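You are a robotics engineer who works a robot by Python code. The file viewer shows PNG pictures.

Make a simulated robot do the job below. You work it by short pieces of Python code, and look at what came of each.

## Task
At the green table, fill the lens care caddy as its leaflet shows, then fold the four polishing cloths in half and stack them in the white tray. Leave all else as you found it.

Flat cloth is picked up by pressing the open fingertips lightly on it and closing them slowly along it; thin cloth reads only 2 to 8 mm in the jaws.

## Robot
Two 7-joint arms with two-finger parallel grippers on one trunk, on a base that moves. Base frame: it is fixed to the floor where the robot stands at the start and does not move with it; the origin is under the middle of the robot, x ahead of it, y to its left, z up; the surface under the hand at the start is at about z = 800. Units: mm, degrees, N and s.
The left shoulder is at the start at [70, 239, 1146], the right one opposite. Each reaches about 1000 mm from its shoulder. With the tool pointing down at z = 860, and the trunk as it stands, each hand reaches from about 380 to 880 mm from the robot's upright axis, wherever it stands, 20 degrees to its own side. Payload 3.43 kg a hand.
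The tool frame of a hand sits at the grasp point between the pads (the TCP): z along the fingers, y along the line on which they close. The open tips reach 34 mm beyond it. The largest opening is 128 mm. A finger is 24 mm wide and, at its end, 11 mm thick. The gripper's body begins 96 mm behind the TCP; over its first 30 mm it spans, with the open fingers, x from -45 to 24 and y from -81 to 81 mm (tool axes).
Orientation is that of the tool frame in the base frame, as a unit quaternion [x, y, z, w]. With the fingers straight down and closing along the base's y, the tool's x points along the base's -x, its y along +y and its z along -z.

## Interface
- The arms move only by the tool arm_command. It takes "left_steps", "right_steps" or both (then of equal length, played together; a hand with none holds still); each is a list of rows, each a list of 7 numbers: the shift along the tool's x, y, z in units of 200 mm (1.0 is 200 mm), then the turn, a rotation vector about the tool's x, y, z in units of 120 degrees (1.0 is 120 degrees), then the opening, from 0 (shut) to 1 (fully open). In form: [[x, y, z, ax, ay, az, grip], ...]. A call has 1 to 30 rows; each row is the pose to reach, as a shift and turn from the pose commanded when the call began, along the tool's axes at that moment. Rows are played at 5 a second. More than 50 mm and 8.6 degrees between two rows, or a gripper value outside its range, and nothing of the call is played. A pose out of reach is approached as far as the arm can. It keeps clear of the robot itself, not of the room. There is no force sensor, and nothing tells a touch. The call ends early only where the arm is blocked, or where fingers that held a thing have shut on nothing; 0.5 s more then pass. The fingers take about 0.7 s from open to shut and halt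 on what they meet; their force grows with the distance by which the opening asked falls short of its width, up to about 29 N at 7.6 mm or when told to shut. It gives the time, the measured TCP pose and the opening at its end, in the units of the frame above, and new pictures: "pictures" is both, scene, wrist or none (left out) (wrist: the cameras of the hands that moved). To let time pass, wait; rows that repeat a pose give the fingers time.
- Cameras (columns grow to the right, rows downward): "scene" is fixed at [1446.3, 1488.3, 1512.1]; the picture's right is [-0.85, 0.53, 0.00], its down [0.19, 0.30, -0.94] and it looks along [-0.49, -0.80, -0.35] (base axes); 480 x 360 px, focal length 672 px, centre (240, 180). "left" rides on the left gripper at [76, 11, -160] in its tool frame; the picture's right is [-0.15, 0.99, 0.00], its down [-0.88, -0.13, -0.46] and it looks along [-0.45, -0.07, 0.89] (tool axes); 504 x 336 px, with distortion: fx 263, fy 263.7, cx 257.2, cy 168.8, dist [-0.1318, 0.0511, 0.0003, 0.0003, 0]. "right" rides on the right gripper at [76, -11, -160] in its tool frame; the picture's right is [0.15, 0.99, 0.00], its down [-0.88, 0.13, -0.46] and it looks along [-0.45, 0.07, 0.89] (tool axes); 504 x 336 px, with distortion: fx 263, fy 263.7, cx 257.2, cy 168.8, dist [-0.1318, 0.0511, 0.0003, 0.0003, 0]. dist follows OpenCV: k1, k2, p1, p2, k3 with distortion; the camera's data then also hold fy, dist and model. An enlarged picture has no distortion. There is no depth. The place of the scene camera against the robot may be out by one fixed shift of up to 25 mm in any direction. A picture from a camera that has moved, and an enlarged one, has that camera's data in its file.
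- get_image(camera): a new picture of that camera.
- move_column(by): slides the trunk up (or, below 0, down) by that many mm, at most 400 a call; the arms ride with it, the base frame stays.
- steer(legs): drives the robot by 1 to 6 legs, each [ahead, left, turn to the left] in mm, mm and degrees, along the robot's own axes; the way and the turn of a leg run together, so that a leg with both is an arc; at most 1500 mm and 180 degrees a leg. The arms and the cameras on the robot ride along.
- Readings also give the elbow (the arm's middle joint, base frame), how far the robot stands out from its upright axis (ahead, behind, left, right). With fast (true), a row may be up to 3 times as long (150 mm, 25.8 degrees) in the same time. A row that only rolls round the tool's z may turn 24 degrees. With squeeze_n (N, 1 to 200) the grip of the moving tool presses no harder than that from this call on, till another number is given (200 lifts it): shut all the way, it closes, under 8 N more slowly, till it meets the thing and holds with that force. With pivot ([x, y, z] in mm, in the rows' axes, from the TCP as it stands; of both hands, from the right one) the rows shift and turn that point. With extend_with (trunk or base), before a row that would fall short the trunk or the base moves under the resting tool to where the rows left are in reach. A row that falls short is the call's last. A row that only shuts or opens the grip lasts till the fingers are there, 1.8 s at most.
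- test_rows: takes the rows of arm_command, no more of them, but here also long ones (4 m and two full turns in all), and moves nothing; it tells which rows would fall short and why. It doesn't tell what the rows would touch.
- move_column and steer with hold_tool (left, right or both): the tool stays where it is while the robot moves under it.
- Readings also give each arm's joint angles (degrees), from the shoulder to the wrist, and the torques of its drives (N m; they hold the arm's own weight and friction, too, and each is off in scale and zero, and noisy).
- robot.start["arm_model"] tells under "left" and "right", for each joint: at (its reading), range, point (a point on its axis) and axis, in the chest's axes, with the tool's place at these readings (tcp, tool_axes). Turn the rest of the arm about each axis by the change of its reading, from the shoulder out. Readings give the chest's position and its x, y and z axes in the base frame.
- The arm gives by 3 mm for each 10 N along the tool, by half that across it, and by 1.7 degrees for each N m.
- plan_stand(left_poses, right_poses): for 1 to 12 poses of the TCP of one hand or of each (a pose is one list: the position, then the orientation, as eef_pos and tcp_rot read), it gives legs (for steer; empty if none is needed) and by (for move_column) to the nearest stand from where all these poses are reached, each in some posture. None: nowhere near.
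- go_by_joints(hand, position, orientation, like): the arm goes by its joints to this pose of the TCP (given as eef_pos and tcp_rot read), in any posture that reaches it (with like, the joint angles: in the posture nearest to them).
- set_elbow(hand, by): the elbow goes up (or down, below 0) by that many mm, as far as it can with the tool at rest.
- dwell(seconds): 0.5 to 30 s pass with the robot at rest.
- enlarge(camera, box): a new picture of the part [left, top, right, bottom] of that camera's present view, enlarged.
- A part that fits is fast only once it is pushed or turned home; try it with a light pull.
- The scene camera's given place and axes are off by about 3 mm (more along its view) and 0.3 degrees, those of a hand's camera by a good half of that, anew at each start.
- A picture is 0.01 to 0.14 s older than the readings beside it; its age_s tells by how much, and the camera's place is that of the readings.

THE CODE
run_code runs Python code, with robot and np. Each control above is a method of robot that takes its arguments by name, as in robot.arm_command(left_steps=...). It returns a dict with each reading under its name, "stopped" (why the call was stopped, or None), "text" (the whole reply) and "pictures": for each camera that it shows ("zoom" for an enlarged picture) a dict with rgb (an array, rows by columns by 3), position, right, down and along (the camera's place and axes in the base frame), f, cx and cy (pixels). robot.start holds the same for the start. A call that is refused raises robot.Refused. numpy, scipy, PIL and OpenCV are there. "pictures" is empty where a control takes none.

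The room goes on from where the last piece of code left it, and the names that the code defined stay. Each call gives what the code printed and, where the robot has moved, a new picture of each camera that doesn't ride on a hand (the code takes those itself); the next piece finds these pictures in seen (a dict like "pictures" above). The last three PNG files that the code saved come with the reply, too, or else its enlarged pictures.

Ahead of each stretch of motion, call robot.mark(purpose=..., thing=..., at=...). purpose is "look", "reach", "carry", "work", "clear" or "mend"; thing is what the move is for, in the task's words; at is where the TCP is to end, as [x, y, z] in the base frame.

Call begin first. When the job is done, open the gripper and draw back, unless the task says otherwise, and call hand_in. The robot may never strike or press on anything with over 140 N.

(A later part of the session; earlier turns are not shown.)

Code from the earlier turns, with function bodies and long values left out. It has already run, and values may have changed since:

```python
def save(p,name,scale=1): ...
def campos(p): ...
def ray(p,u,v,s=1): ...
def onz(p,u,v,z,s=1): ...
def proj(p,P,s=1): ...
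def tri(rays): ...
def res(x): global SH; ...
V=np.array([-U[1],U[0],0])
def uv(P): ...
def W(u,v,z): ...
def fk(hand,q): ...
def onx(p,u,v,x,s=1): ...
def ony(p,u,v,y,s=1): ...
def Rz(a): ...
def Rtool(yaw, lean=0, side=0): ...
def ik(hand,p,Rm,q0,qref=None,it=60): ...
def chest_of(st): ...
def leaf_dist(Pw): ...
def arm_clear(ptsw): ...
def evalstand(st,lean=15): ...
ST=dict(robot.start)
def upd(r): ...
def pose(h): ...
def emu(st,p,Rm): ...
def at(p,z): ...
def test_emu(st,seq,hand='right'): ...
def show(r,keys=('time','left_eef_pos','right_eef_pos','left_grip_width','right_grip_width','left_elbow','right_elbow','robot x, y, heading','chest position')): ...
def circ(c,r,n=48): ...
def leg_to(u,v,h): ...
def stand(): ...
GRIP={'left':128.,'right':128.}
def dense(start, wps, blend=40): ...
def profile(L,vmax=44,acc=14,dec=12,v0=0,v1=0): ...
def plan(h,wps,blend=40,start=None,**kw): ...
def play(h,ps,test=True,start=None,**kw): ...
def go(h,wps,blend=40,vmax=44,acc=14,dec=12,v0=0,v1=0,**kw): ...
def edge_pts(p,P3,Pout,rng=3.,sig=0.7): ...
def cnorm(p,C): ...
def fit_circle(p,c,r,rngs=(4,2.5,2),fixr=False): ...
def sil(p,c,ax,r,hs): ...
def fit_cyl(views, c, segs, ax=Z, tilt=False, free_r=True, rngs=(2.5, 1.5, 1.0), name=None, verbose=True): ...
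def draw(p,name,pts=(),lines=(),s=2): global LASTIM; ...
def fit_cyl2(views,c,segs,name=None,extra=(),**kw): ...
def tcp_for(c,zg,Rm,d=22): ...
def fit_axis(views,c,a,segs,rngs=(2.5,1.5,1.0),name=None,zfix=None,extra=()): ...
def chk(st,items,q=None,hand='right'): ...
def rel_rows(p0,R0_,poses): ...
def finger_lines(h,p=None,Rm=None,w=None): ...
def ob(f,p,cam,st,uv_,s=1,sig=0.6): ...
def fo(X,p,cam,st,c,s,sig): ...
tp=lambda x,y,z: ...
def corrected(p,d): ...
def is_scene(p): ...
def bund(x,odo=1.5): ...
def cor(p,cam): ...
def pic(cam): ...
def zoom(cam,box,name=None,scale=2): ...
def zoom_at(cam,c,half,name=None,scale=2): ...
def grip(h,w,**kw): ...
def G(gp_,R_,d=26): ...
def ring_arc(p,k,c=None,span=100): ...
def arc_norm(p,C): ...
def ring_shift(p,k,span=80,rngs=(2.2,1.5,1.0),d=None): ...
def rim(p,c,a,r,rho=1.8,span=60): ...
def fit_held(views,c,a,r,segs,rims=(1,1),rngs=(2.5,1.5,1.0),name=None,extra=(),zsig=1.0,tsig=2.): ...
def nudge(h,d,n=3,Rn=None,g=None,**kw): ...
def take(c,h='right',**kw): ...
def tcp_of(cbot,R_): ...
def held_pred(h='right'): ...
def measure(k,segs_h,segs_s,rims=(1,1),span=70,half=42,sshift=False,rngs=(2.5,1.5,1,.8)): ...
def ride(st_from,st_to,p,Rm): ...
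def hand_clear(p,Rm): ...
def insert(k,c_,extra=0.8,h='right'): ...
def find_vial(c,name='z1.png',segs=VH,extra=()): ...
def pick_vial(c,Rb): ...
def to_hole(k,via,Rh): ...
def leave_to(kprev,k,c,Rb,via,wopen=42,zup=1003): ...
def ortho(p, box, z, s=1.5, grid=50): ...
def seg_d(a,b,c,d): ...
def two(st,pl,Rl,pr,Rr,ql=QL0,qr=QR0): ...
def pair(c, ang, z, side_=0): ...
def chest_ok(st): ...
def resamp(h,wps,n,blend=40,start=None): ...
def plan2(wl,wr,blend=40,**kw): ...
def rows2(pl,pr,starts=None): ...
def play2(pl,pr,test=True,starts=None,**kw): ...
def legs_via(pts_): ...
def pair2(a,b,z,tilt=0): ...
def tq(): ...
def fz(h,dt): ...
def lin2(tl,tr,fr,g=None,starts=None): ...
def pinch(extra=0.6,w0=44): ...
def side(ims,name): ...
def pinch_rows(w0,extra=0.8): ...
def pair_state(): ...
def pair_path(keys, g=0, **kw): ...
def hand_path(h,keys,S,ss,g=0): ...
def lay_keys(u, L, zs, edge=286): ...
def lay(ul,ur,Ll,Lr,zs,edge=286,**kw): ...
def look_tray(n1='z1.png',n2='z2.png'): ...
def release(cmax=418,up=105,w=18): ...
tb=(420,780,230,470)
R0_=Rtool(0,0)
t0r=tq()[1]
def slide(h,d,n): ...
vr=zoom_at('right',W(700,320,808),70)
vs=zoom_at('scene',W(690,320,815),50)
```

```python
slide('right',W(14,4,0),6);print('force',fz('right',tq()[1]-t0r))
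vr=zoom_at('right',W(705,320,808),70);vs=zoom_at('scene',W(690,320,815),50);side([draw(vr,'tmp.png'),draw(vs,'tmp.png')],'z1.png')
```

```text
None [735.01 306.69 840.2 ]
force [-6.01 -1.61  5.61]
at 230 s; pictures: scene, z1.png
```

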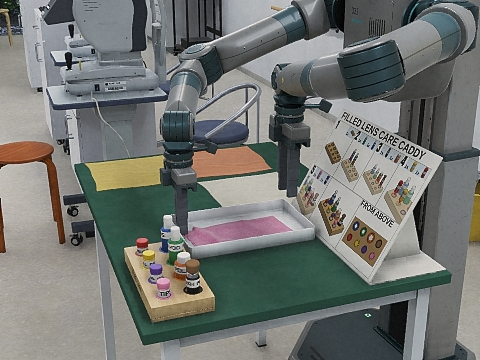

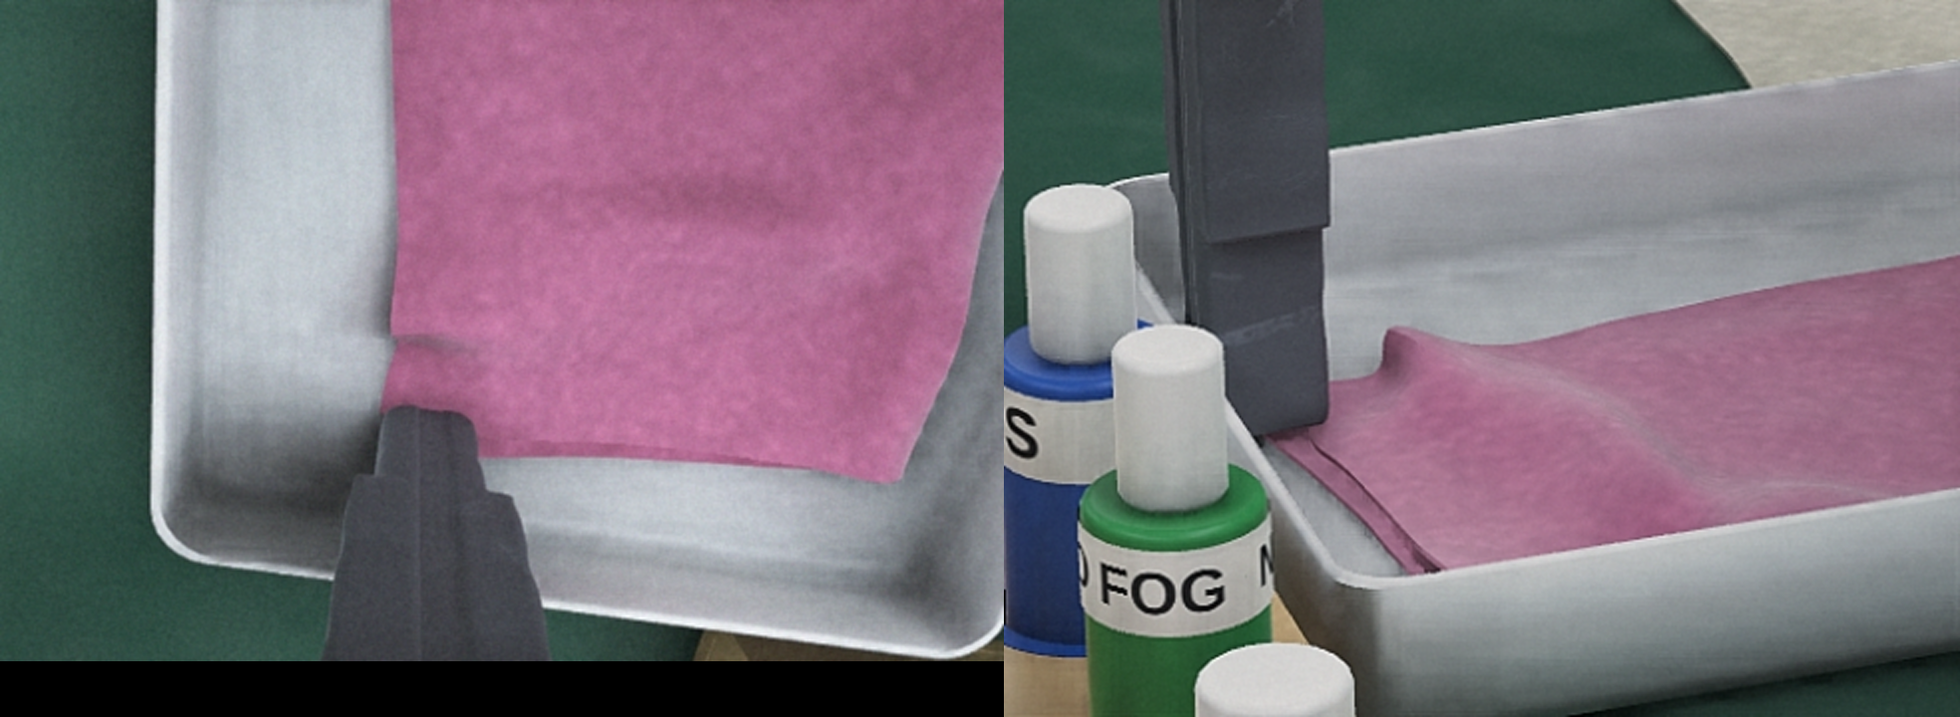

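```python
R0_=Rtool(0,0)
wl=[(W(503,395,955),R0_,40,20),(W(495,230,955),R0_,48,60),(W(455,125,945),R0_,54,60),(W(365,100,915),R0_,56)]
p,_=pose('right')
wr=[(p+[0,0,75],R0_,0,25),(W(700,215,945),R0_,30,60),(W(655,122,945),R0_,50,60),(W(561,100,915),R0_,56)]
A,Bq=plan2(wl,wr,vmax=40,acc=10,dec=8)
print(len(A),min(hand_clear(a[0],a[1]) for a in A),hand_clear(W(365,100,834),R0_),min(uv(b[0]-a[0])[0] for a,b in zip(A,Bq)))
print(robot.test_rows(**rows2(A+[(W(365,100,834),R0_,56)],Bq+[(W(561,100,834),R0_,56)]))['text'])
chk(stand(),[('l',W(365,100,915),R0_),('l',W(365,100,834),R0_),('l',W(365,100,975),R0_)],hand='left');chk(stand(),[('r',W(561,100,834),R0_)])
```

```text
14 77.5718824393079 75.19187728848817 195.89379628477255
every row is in reach
   l [  73.  -13. -104.  116.   71.  -89.  127.] 0.0 margin 10.0 clear 113 elbow [ 545.  386. 1170.] wrist [ 365.  100. 1151.]
   l [  61.  -10. -107.  110.   59.  -91.  120.] 0.0 margin 13.0 clear 66 elbow [ 511.  405. 1083.] wrist [ 365.  100. 1070.]
   l [ 81. -14. -99. 119.  79. -89. 130.] 0.0 margin 9.0 clear 138 elbow [ 556.  379. 1225.] wrist [ 365.  100. 1211.]
   r [  66.   41.  -99.  119. -118.   78.  -93.] 0.0 margin 25.0 clear 241 elbow [ 514. -225. 1153.] wrist [ 561.  100. 1070.]
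at 230 s; pictures: scene
```

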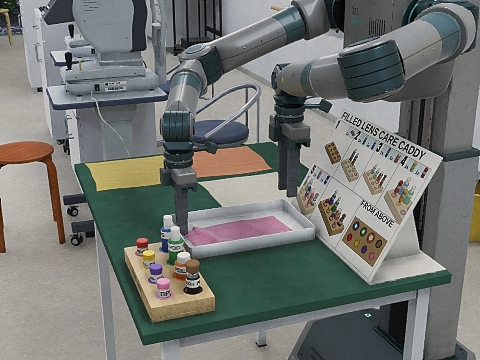

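```python
import inspect
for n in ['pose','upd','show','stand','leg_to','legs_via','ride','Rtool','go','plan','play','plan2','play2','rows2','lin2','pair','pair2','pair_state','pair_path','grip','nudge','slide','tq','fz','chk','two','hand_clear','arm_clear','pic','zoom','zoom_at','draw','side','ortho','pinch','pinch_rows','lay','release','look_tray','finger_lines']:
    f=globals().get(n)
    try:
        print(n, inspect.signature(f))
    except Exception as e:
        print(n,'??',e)
print(GRIP, stand(), len(A), len(Bq))
print(np.round(np.array(A),3)); print(np.round(np.array(Bq),3))
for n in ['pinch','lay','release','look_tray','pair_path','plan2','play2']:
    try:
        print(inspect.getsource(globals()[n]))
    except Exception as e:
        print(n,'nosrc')
```

```text
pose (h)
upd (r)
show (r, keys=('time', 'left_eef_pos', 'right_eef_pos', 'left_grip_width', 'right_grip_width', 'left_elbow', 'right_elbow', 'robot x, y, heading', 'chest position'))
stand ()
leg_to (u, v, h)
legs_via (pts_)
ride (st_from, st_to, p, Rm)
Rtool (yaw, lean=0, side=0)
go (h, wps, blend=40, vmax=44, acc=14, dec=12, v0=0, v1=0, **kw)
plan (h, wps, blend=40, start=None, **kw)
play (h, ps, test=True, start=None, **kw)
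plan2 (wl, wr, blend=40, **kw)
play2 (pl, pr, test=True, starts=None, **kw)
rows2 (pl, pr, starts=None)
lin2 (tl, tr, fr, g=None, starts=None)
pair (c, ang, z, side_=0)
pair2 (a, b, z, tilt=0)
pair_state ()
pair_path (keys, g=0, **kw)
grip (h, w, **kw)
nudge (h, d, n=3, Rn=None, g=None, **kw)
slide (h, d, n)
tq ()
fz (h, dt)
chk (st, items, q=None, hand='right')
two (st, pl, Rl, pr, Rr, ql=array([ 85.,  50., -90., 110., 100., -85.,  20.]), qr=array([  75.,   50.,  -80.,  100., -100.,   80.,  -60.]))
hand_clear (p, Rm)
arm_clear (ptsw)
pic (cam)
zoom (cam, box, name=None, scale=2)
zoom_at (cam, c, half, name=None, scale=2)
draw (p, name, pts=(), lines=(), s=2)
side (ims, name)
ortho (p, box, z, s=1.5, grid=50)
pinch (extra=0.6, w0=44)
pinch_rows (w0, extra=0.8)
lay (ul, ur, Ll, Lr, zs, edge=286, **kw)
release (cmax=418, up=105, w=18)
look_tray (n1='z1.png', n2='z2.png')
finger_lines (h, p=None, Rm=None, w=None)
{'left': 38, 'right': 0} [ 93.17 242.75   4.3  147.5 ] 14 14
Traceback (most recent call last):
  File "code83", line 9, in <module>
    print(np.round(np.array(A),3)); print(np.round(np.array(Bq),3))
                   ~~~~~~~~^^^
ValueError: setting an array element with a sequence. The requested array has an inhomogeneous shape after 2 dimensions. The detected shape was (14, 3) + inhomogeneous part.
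at 230 s; pictures: none, as the robot has not moved
```

```python
for a,b in zip(A,Bq):
    print(np.round(uv(a[0]),0),a[2], np.round(uv(b[0]),0),b[2])
```

```text
[503. 398. 954.] 39.34198252454828 [735. 307. 849.] 0.0
[502. 380. 955.] 40.75007879967041 [735. 307. 867.] 0.0
[501. 352. 955.] 42.09346111344017 [735. 307. 895.] 0.061059623160647905
[499. 315. 955.] 43.884637531799854 [729. 292. 919.] 4.904081638824346
[497. 278. 955.] 45.67730651379386 [717. 260. 930.] 15.303791735801987
[493. 242. 954.] 47.51048046741313 [704. 227. 939.] 25.26921221399521
[485. 206. 952.] 49.40139261712905 [690. 195. 944.] 33.95876830035263
[473. 172. 949.] 51.34286906751583 [674. 162. 945.] 41.366335492260035
[455. 143. 944.] 53.04063962122995 [654. 136. 942.] 47.20710023088422
[430. 122. 937.] 54.34060412132298 [627. 118. 936.] 51.32835588305416
[406. 111. 929.] 55.094155362790204 [602. 110. 928.] 53.409025425147945
[385. 106. 922.] 55.54759951321593 [581. 105. 921.] 54.70451271257397
[372. 102. 917.] 55.849199837738645 [568. 102. 917.] 55.56817090419133
[365. 100. 915.] 56.0 [561. 100. 915.] 56.0
at 230 s; pictures: none, as the robot has not moved
```

```python
robot.mark(purpose='reach',thing='cream polishing cloth',at=list(map(float,W(561,100,834))))
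r=play2(A,Bq)
cb=(310,620,-50,250)
pl_,pr_,ps_=pic('left'),pic('right'),pic('scene')
side([draw(pl_,'tmp.png'),draw(pr_,'tmp.png')],'z1.png')
side([ortho(pl_,cb,803,2),ortho(pr_,cb,803,2),ortho(ps_,cb,803,2)],'z2.png')
look=zoom_at('scene',W(598,348,820),105,'z3.png',3)
```

```text
left t 234.5 rows 14 uv [365.8  100.04 913.6 ] err [ 0.8   0.04 -1.4 ] rot [0.24 0.09 0.14] grip 54.7 elbow [ 551.  377. 1201.] q [  78.  -14. -107.  117.   73.  -83.  130.] clear 127
right t 234.5 rows 14 uv [562.15  99.98 912.3 ] err [ 1.15 -0.02 -2.7 ] rot [-0.03 -0.34 -0.09] grip 54.4 elbow [ 518. -232. 1186.] q [  72.   42.  -93.  126. -110.   86.  -91.] clear 273
at 234 s; pictures: scene, z1.png, z2.png, z3.png
```

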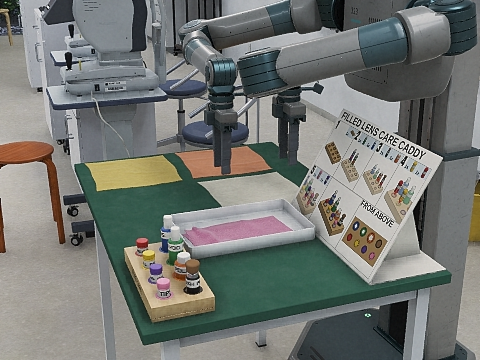

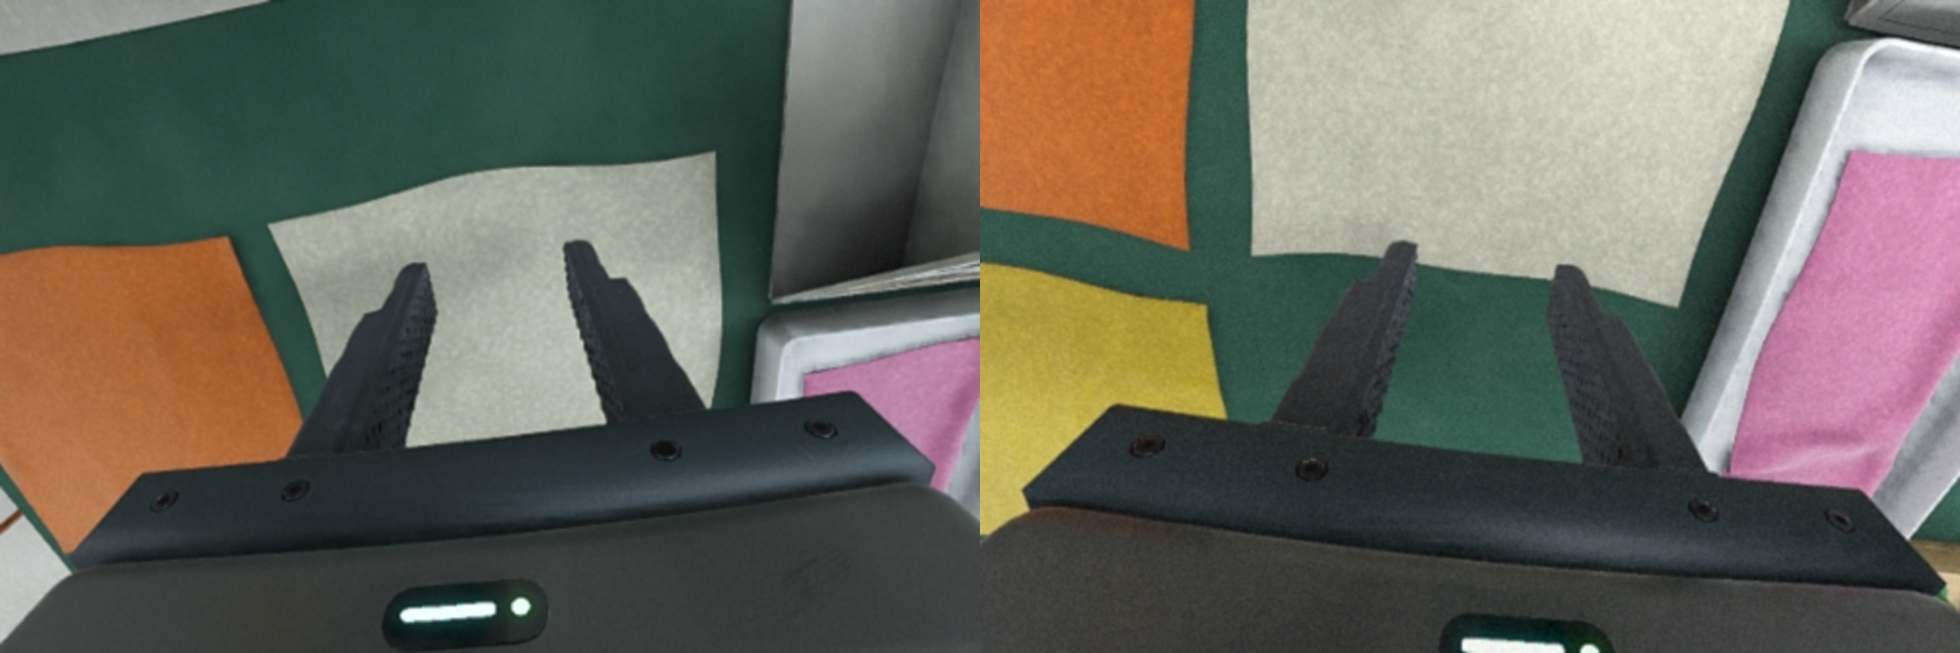

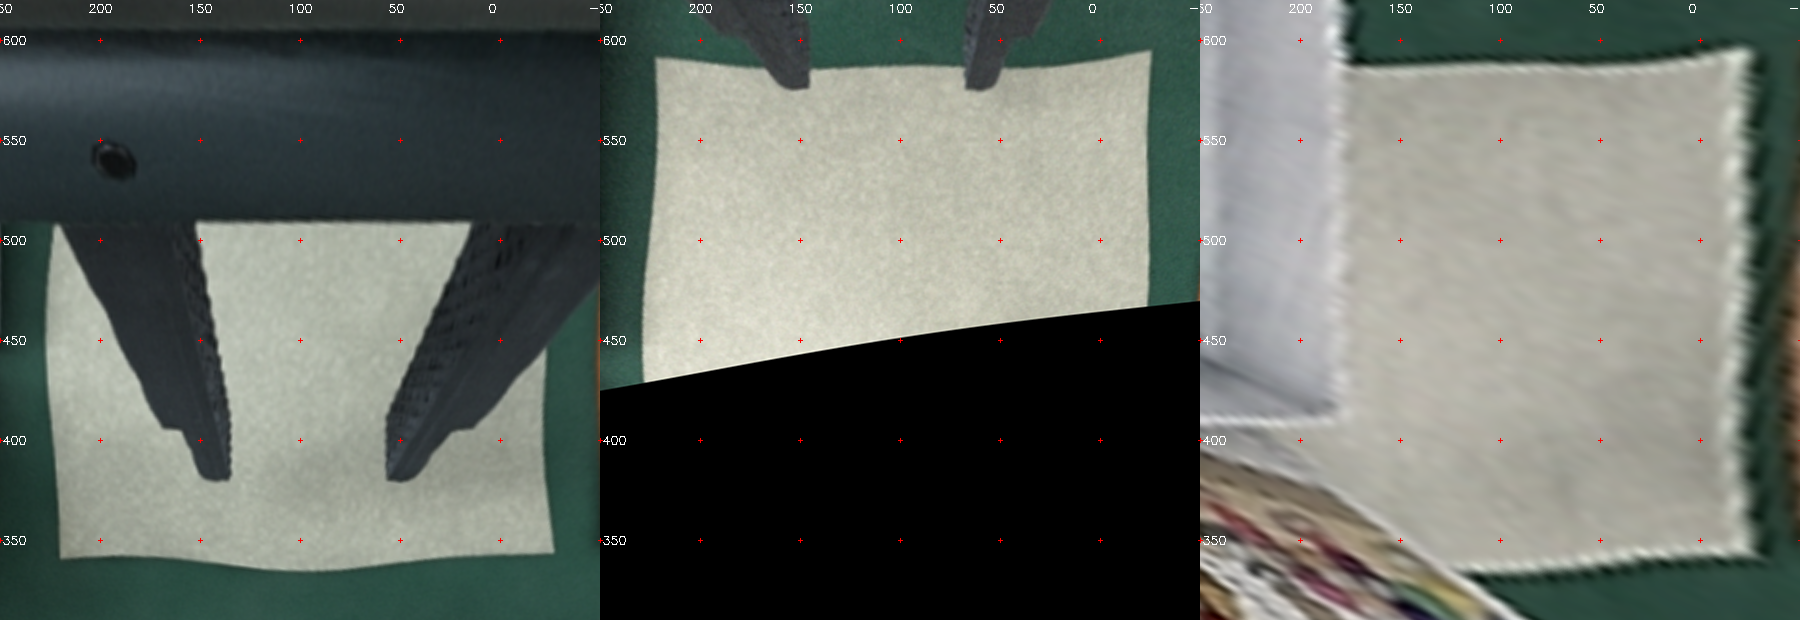

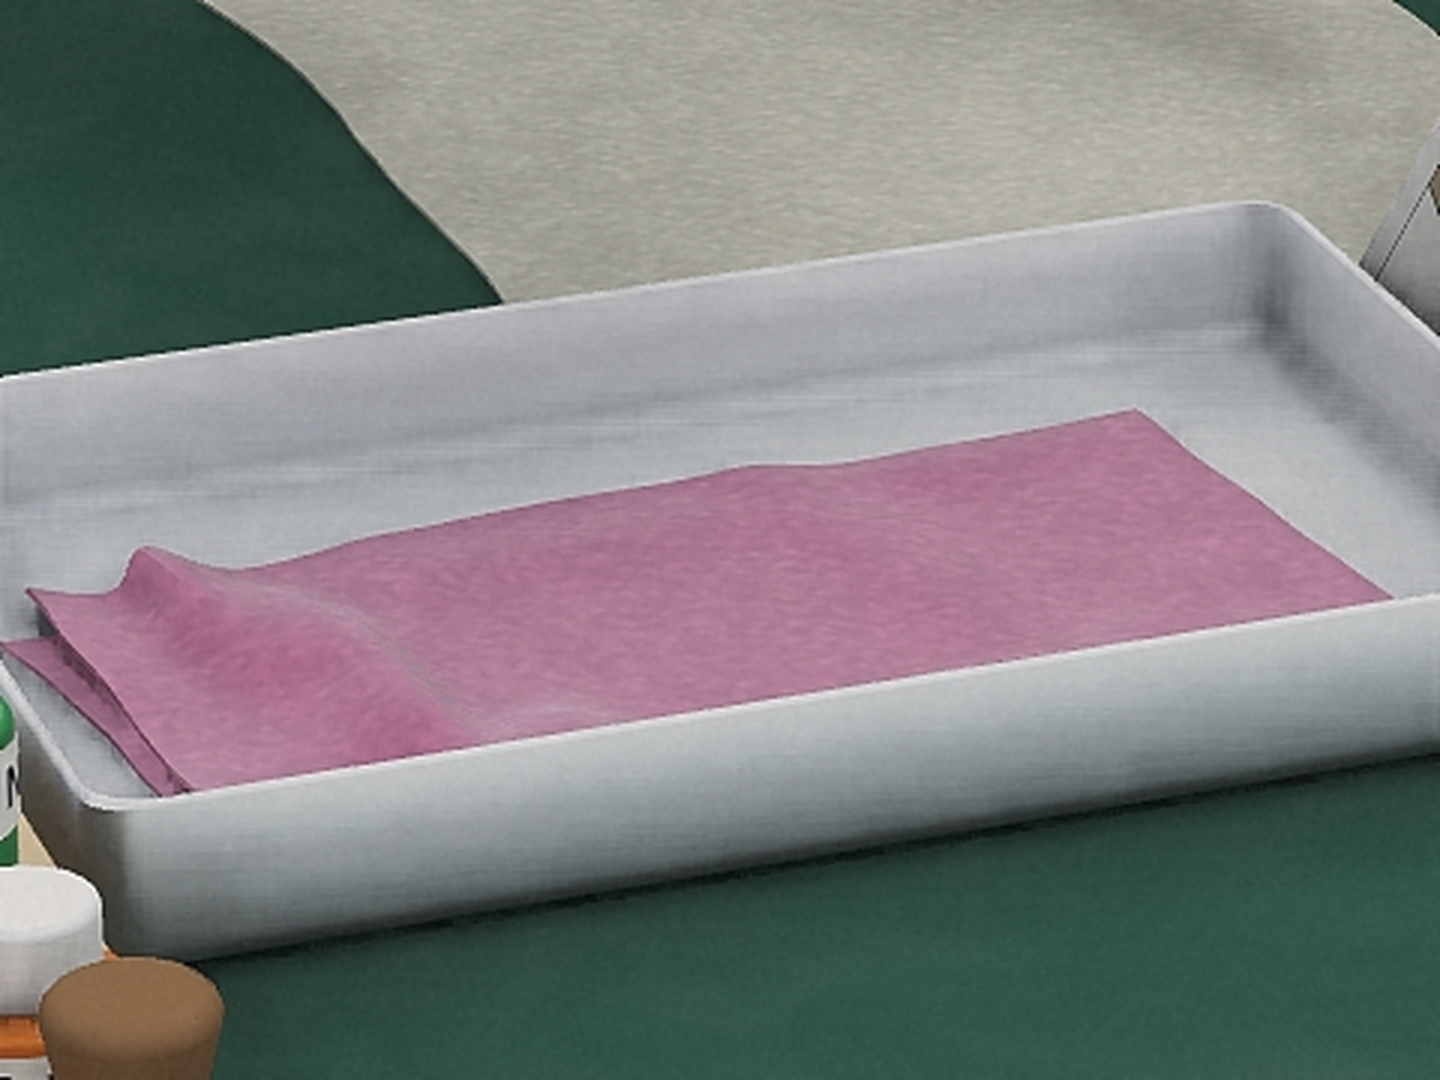

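```python
robot.mark(purpose='reach',thing='cream polishing cloth',at=list(map(float,W(560,99.5,834))))
R0c=Rtool(0,0)
a_,b_=lin2((W(363,97.5,842),R0c),(W(560,99.5,842),R0c),[.15,.42,.72,.92,1.0])
play2(a_,b_)
t0=tq()
a_,b_=lin2((W(363,97.5,833.8),R0c),(W(560,99.5,833.8),R0c),[.45,.8,1.0])
play2(a_,b_)
t1=tq()
print(fz('left',t1[0]-t0[0]),fz('right',t1[1]-t0[1]))
pl_,pr_=pic('left'),pic('right')
side([draw(pl_,'tmp.png'),draw(pr_,'tmp.png')],'z1.png')
```

```text
left t 235.8 rows 5 uv [362.87  96.89 841.9 ] err [-0.13 -0.61 -0.1 ] rot [ 0.21 -0.25  0.02] grip 54.7 elbow [ 536.  373. 1158.] q [  72.  -15. -114.  111.   66.  -79.  128.] clear 104
right t 235.8 rows 5 uv [559.27  99.6  842.6 ] err [-0.73  0.1   0.6 ] rot [-0.13 -0.1  -0.09] grip 54.4 elbow [ 507. -226. 1148.] q [  65.   41.  -96.  120. -118.   81.  -93.] clear 242
left t 236.7 rows 3 uv [363.45  97.52 835.5 ] err [0.45 0.02 1.7 ] rot [-0.34  0.03  0.02] grip 54.7 elbow [ 536.  377. 1153.] q [  71.  -14. -115.  111.   65.  -78.  128.] clear 100
right t 236.7 rows 3 uv [559.72  99.9  835.5 ] err [-0.28  0.4   1.7 ] rot [-0.01 -0.11  0.36] grip 54.4 elbow [ 506. -226. 1145.] q [  65.   41.  -96.  120. -118.   80.  -94.] clear 240
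[ 0.45 -0.92  2.69] [-2.03  0.28  3.41]
at 237 s; pictures: scene, z1.png
```

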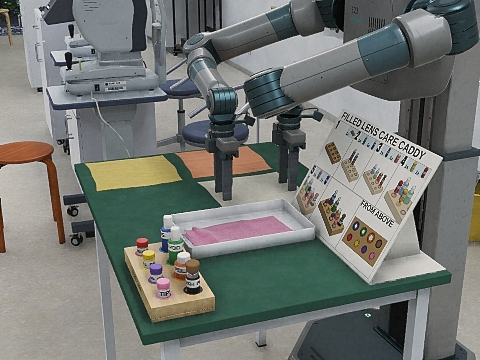

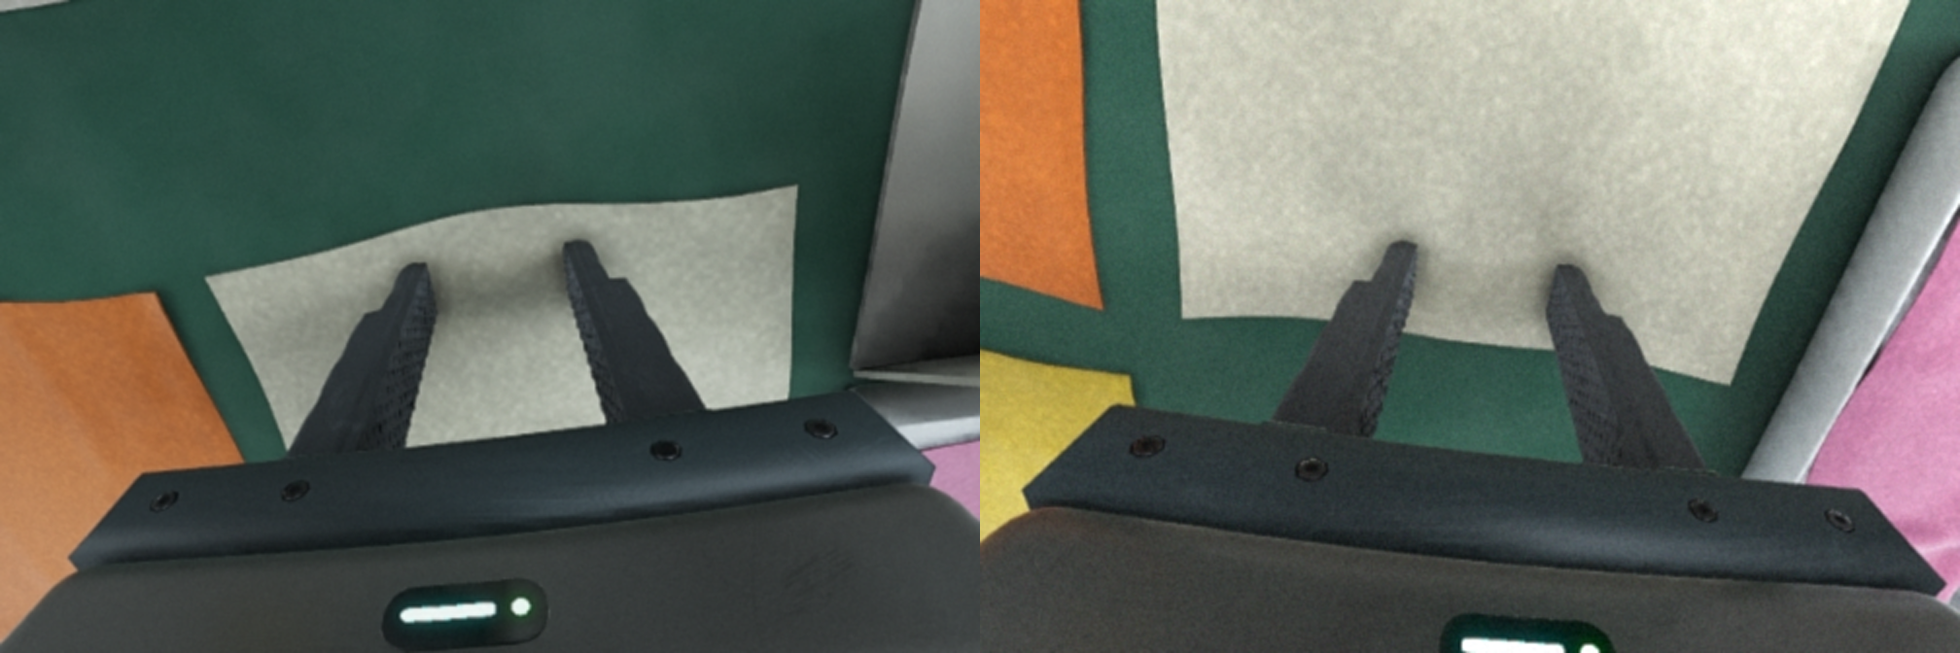

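```python
robot.mark(purpose='work',thing='cream polishing cloth',at=list(map(float,W(560,99.5,834))))
def pinch2(w0,e0=0.7,e1=0.6):
    gs=list(np.arange(w0-3.3,10,-3.3))+[6,0,0];n=len(gs)
    rows=[[0,0,(e0+e1*(i+1)/n)/200,0,0,0,float(g)/128] for i,g in enumerate(gs)]
    r=upd(robot.arm_command(left_steps=rows,right_steps=rows,squeeze_n=200));GRIP['left']=GRIP['right']=0
    print(r['stopped'],ST['time'],'grips',ST['left_grip_width'],ST['right_grip_width'],uv(pose('left')[0]),uv(pose('right')[0]))
pinch2(56)
t1=tq();print(fz('left',t1[0]-t0[0]),fz('right',t1[1]-t0[1]))
pl_,pr_=pic('left'),pic('right')
side([draw(pl_,'tmp.png'),draw(pr_,'tmp.png')],'z1.png')
_=zoom_at('scene',W(463,100,820),130,'z2.png',2)
```

```text
None 247.7 grips 6.4 2.2 [363.61  97.24 835.3 ] [560.49  99.13 835.4 ]
[0.35 1.81 8.33] [-1.87 -1.42  5.21]
at 248 s; pictures: scene, z1.png, z2.png
```

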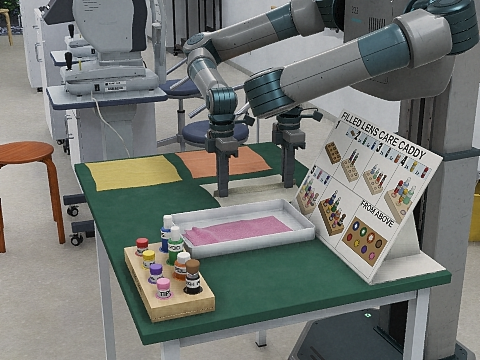

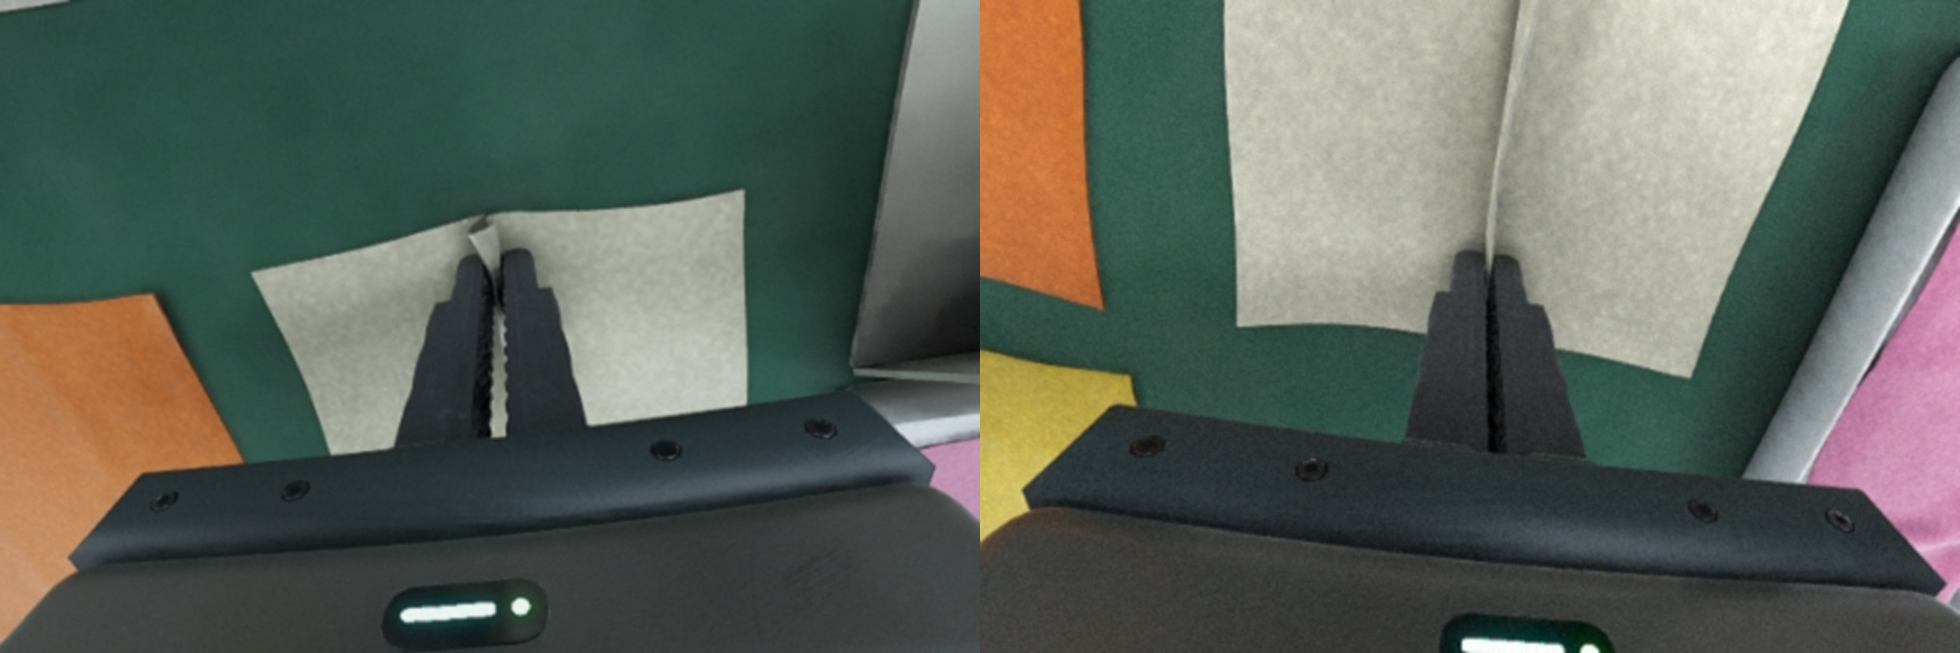

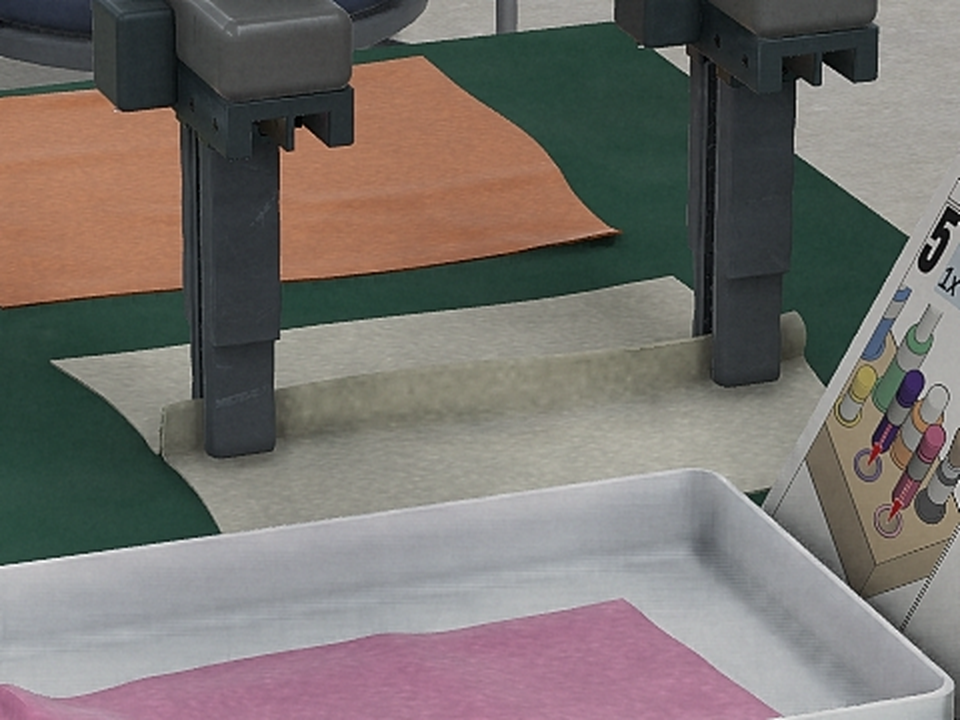

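```python
robot.mark(purpose='work',thing='cream polishing cloth',at=list(map(float,W(557,99,985))))
print(pair_state())
a_,b_=pair_path([(462,98.3,870,0.3,96.5),(464,98.3,930,0,95.5),(468,98.3,985,0,95)],vmax=14,acc=3,dec=4)
play2(a_,b_)
pl_,pr_=pic('left'),pic('right')
side([draw(pl_,'tmp.png'),draw(pr_,'tmp.png')],'z1.png')
_=zoom_at('scene',W(468,100,890),150,'z2.png',2)
```

```text
[462.05  98.19 835.35   0.55  98.44]
left t 251.0 rows 14 uv [372.82  99.63 981.9 ] err [-0.18  1.33 -3.1 ] rot [0.02 0.23 0.02] grip 2.2 elbow [ 558.  380. 1244.] q [ 84. -14. -99. 119.  81. -87. 130.] clear 146
right t 251.0 rows 14 uv [563.31  98.79 982.  ] err [ 0.31  0.49 -3.  ] rot [-0.08  0.35 -0.21] grip 2.2 elbow [ 527. -236. 1226.] q [  78.   43.  -89.  129. -101.   90.  -90.] clear 292
at 252 s; pictures: scene, z1.png, z2.png
```

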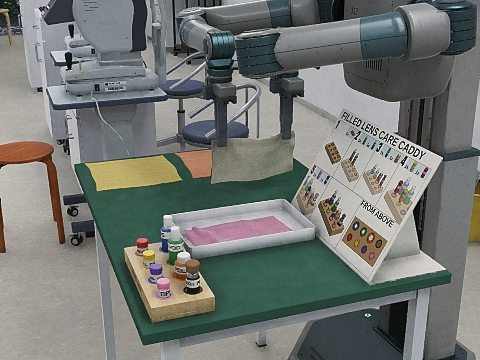

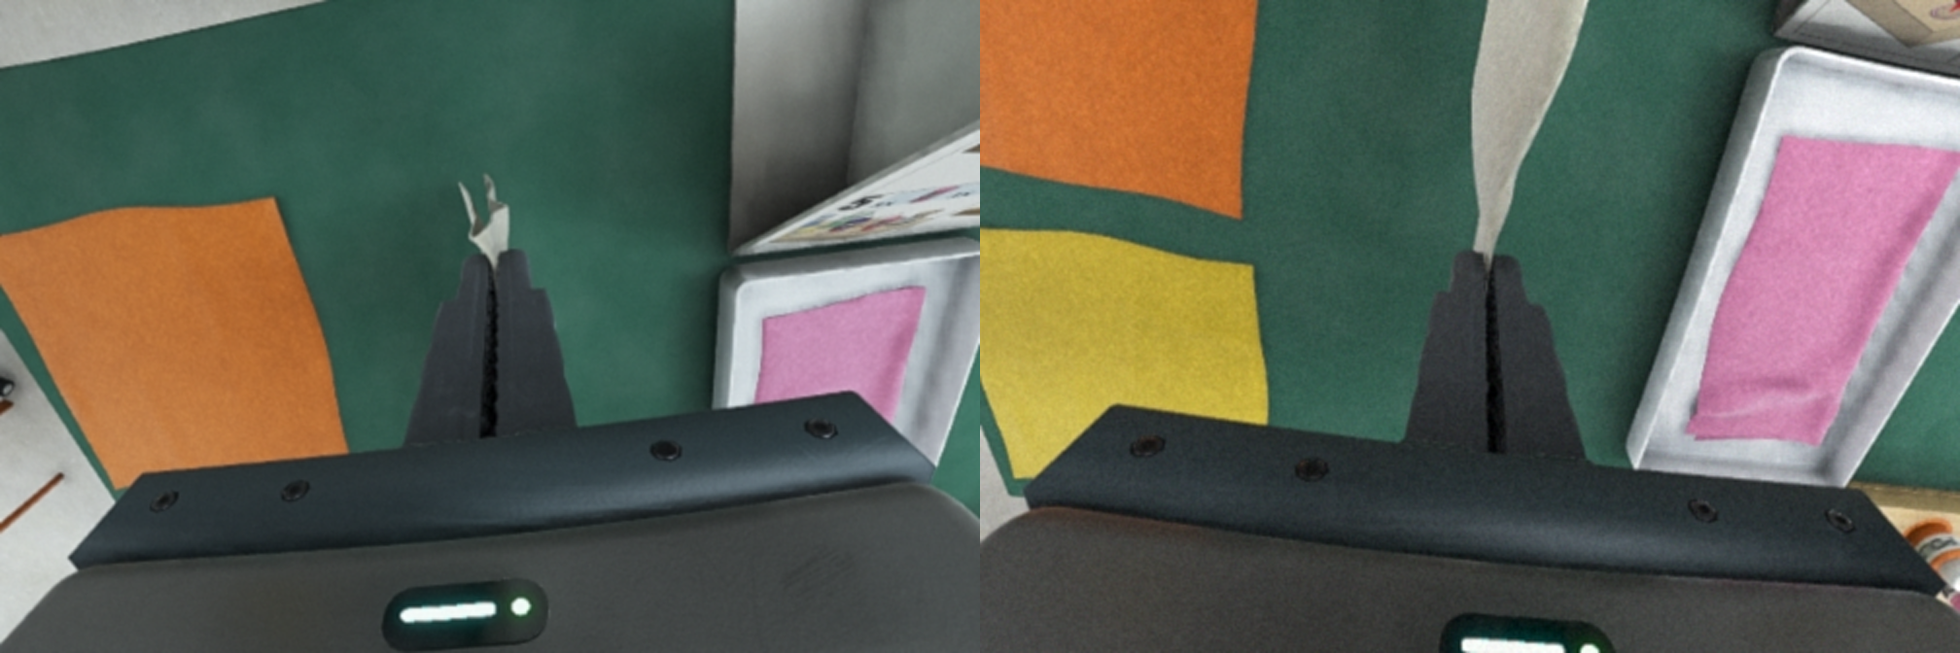

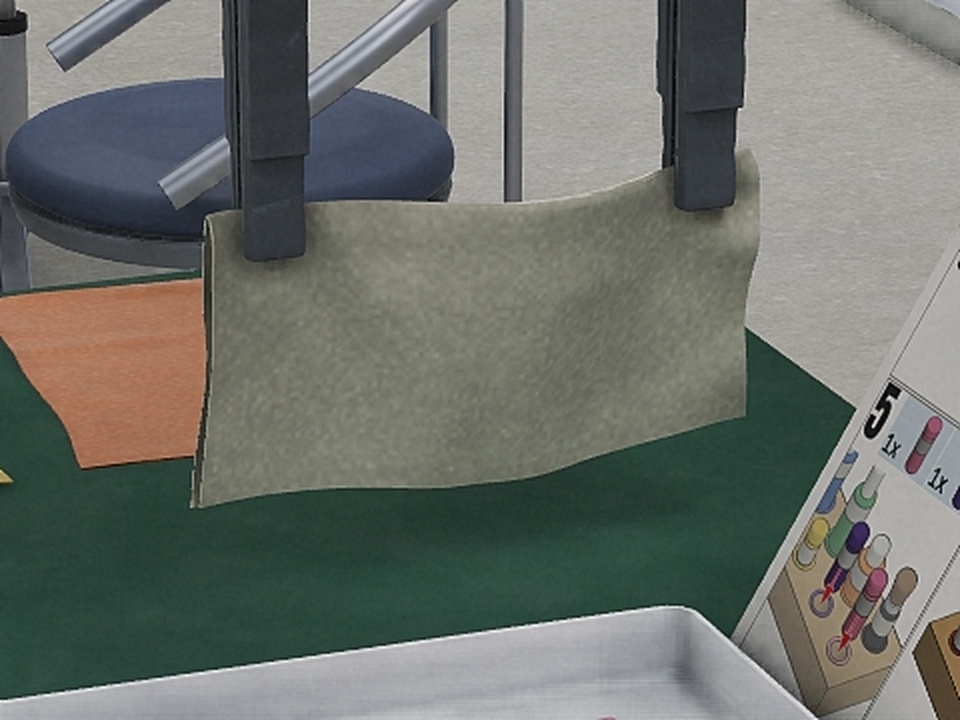

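```python
zp=zoom_at('scene',W(468,100,890),150,'z2.png',2)
def onv(p,px,v):
    o,d=ray(p,px);t=(v-o@V)/(d@V);return uv(o+t*d)
try:
    for px in [(195,507),(280,490),(480,485),(700,425),(745,415),(207,215),(750,150),(275,260),(705,210),(500,205)]:
        print(px,onv(zp,np.array(px)/2,102).round())
except Exception as e: print(e)
```

```text
ray() missing 1 required positional argument: 'v'
at 252 s; pictures: z2.png
```

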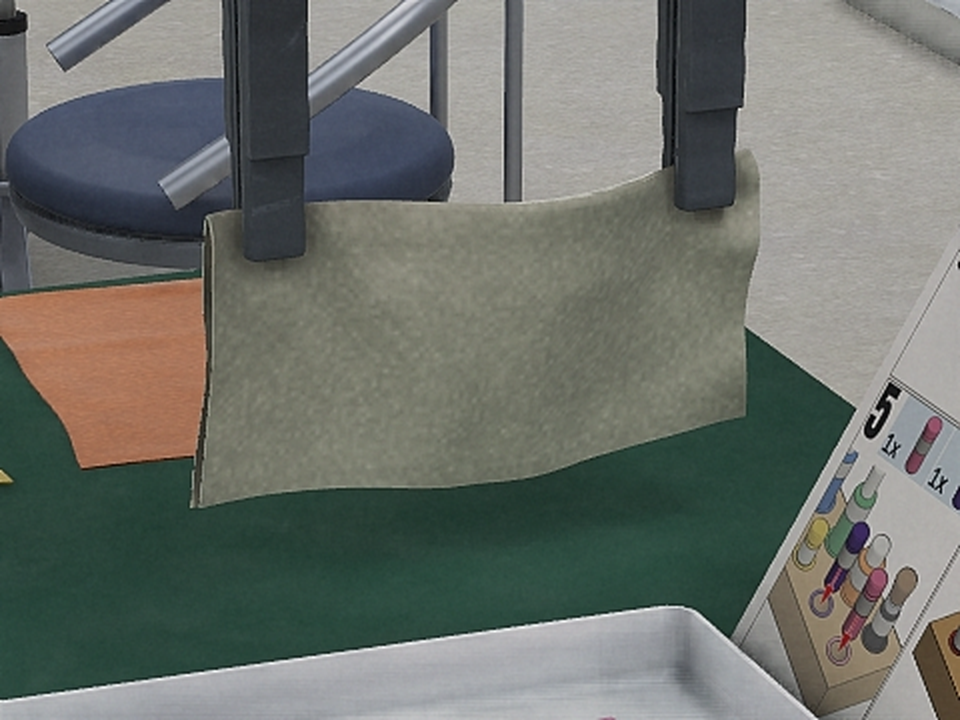

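```python
def onv(p,px,v,s=2):
    o,d=ray(p,px[0],px[1],s);t=(v-o@V)/(d@V);return uv(o+t*d)
for px in [(195,507),(280,490),(480,485),(700,425),(745,415),(207,215),(750,150),(275,260),(705,210),(500,205)]:
    print(px,onv(zp,px,102).round())
keys=[(540,115,990,0,95),(596,175,993,0,95),(606,240,992,0,95.5),(606,262,985,0,96)]
a_,b_=pair_path(keys,vmax=22,acc=4,dec=3)
print(len(a_),[round(hand_clear(p,R_)) for p,R_,g in a_])
print(robot.test_rows(**rows2(a_,b_))['text'][:400])
```

```text
(195, 507) [596. 102. 843.]
(280, 490) [559. 102. 845.]
(480, 485) [470. 102. 836.]
(700, 425) [369. 102. 850.]
(745, 415) [348. 102. 852.]
(207, 215) [588. 102. 968.]
(750, 150) [349. 102. 970.]
(275, 260) [560. 102. 945.]
(705, 210) [369. 102. 946.]
(500, 205) [462. 102. 958.]
17 [99, 104, 111, 120, 124, 128, 130, 132, 134, 134, 134, 135, 136, 135, 134, 133, 132]
every row is in reach
at 252 s; pictures: scene
```

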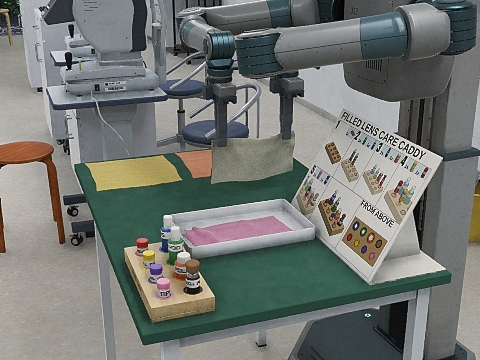

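```python
robot.mark(purpose='carry',thing='cream polishing cloth',at=list(map(float,W(702,390,851))))
play2(a_,b_)
zp=zoom_at('scene',W(606,290,880),150,'z2.png',2)
pl_,pr_=pic('left'),pic('right')
side([draw(pl_,'tmp.png'),draw(pr_,'tmp.png')],'z1.png')
side([ortho(pl_,tb,808,2),ortho(pr_,tb,808,2)],'z3.png')
```

```text
left t 256.5 rows 17 uv [509.66 262.68 985.5 ] err [-0.34  0.68  0.5 ] rot [-0.25 -0.21  0.02] grip 2.2 elbow [ 560.  594. 1266.] q [ 87.  15. -99. 124.  82. -84. 105.] clear 153
right t 256.5 rows 17 uv [701.48 262.83 985.2 ] err [-0.52  0.83  0.2 ] rot [ 0.08 -0.35 -0.09] grip 2.2 elbow [ 597.  -62. 1230.] q [  81.   18.  -88.   93.  -99.   90. -101.] clear 278
at 257 s; pictures: scene, z2.png, z1.png, z3.png
```

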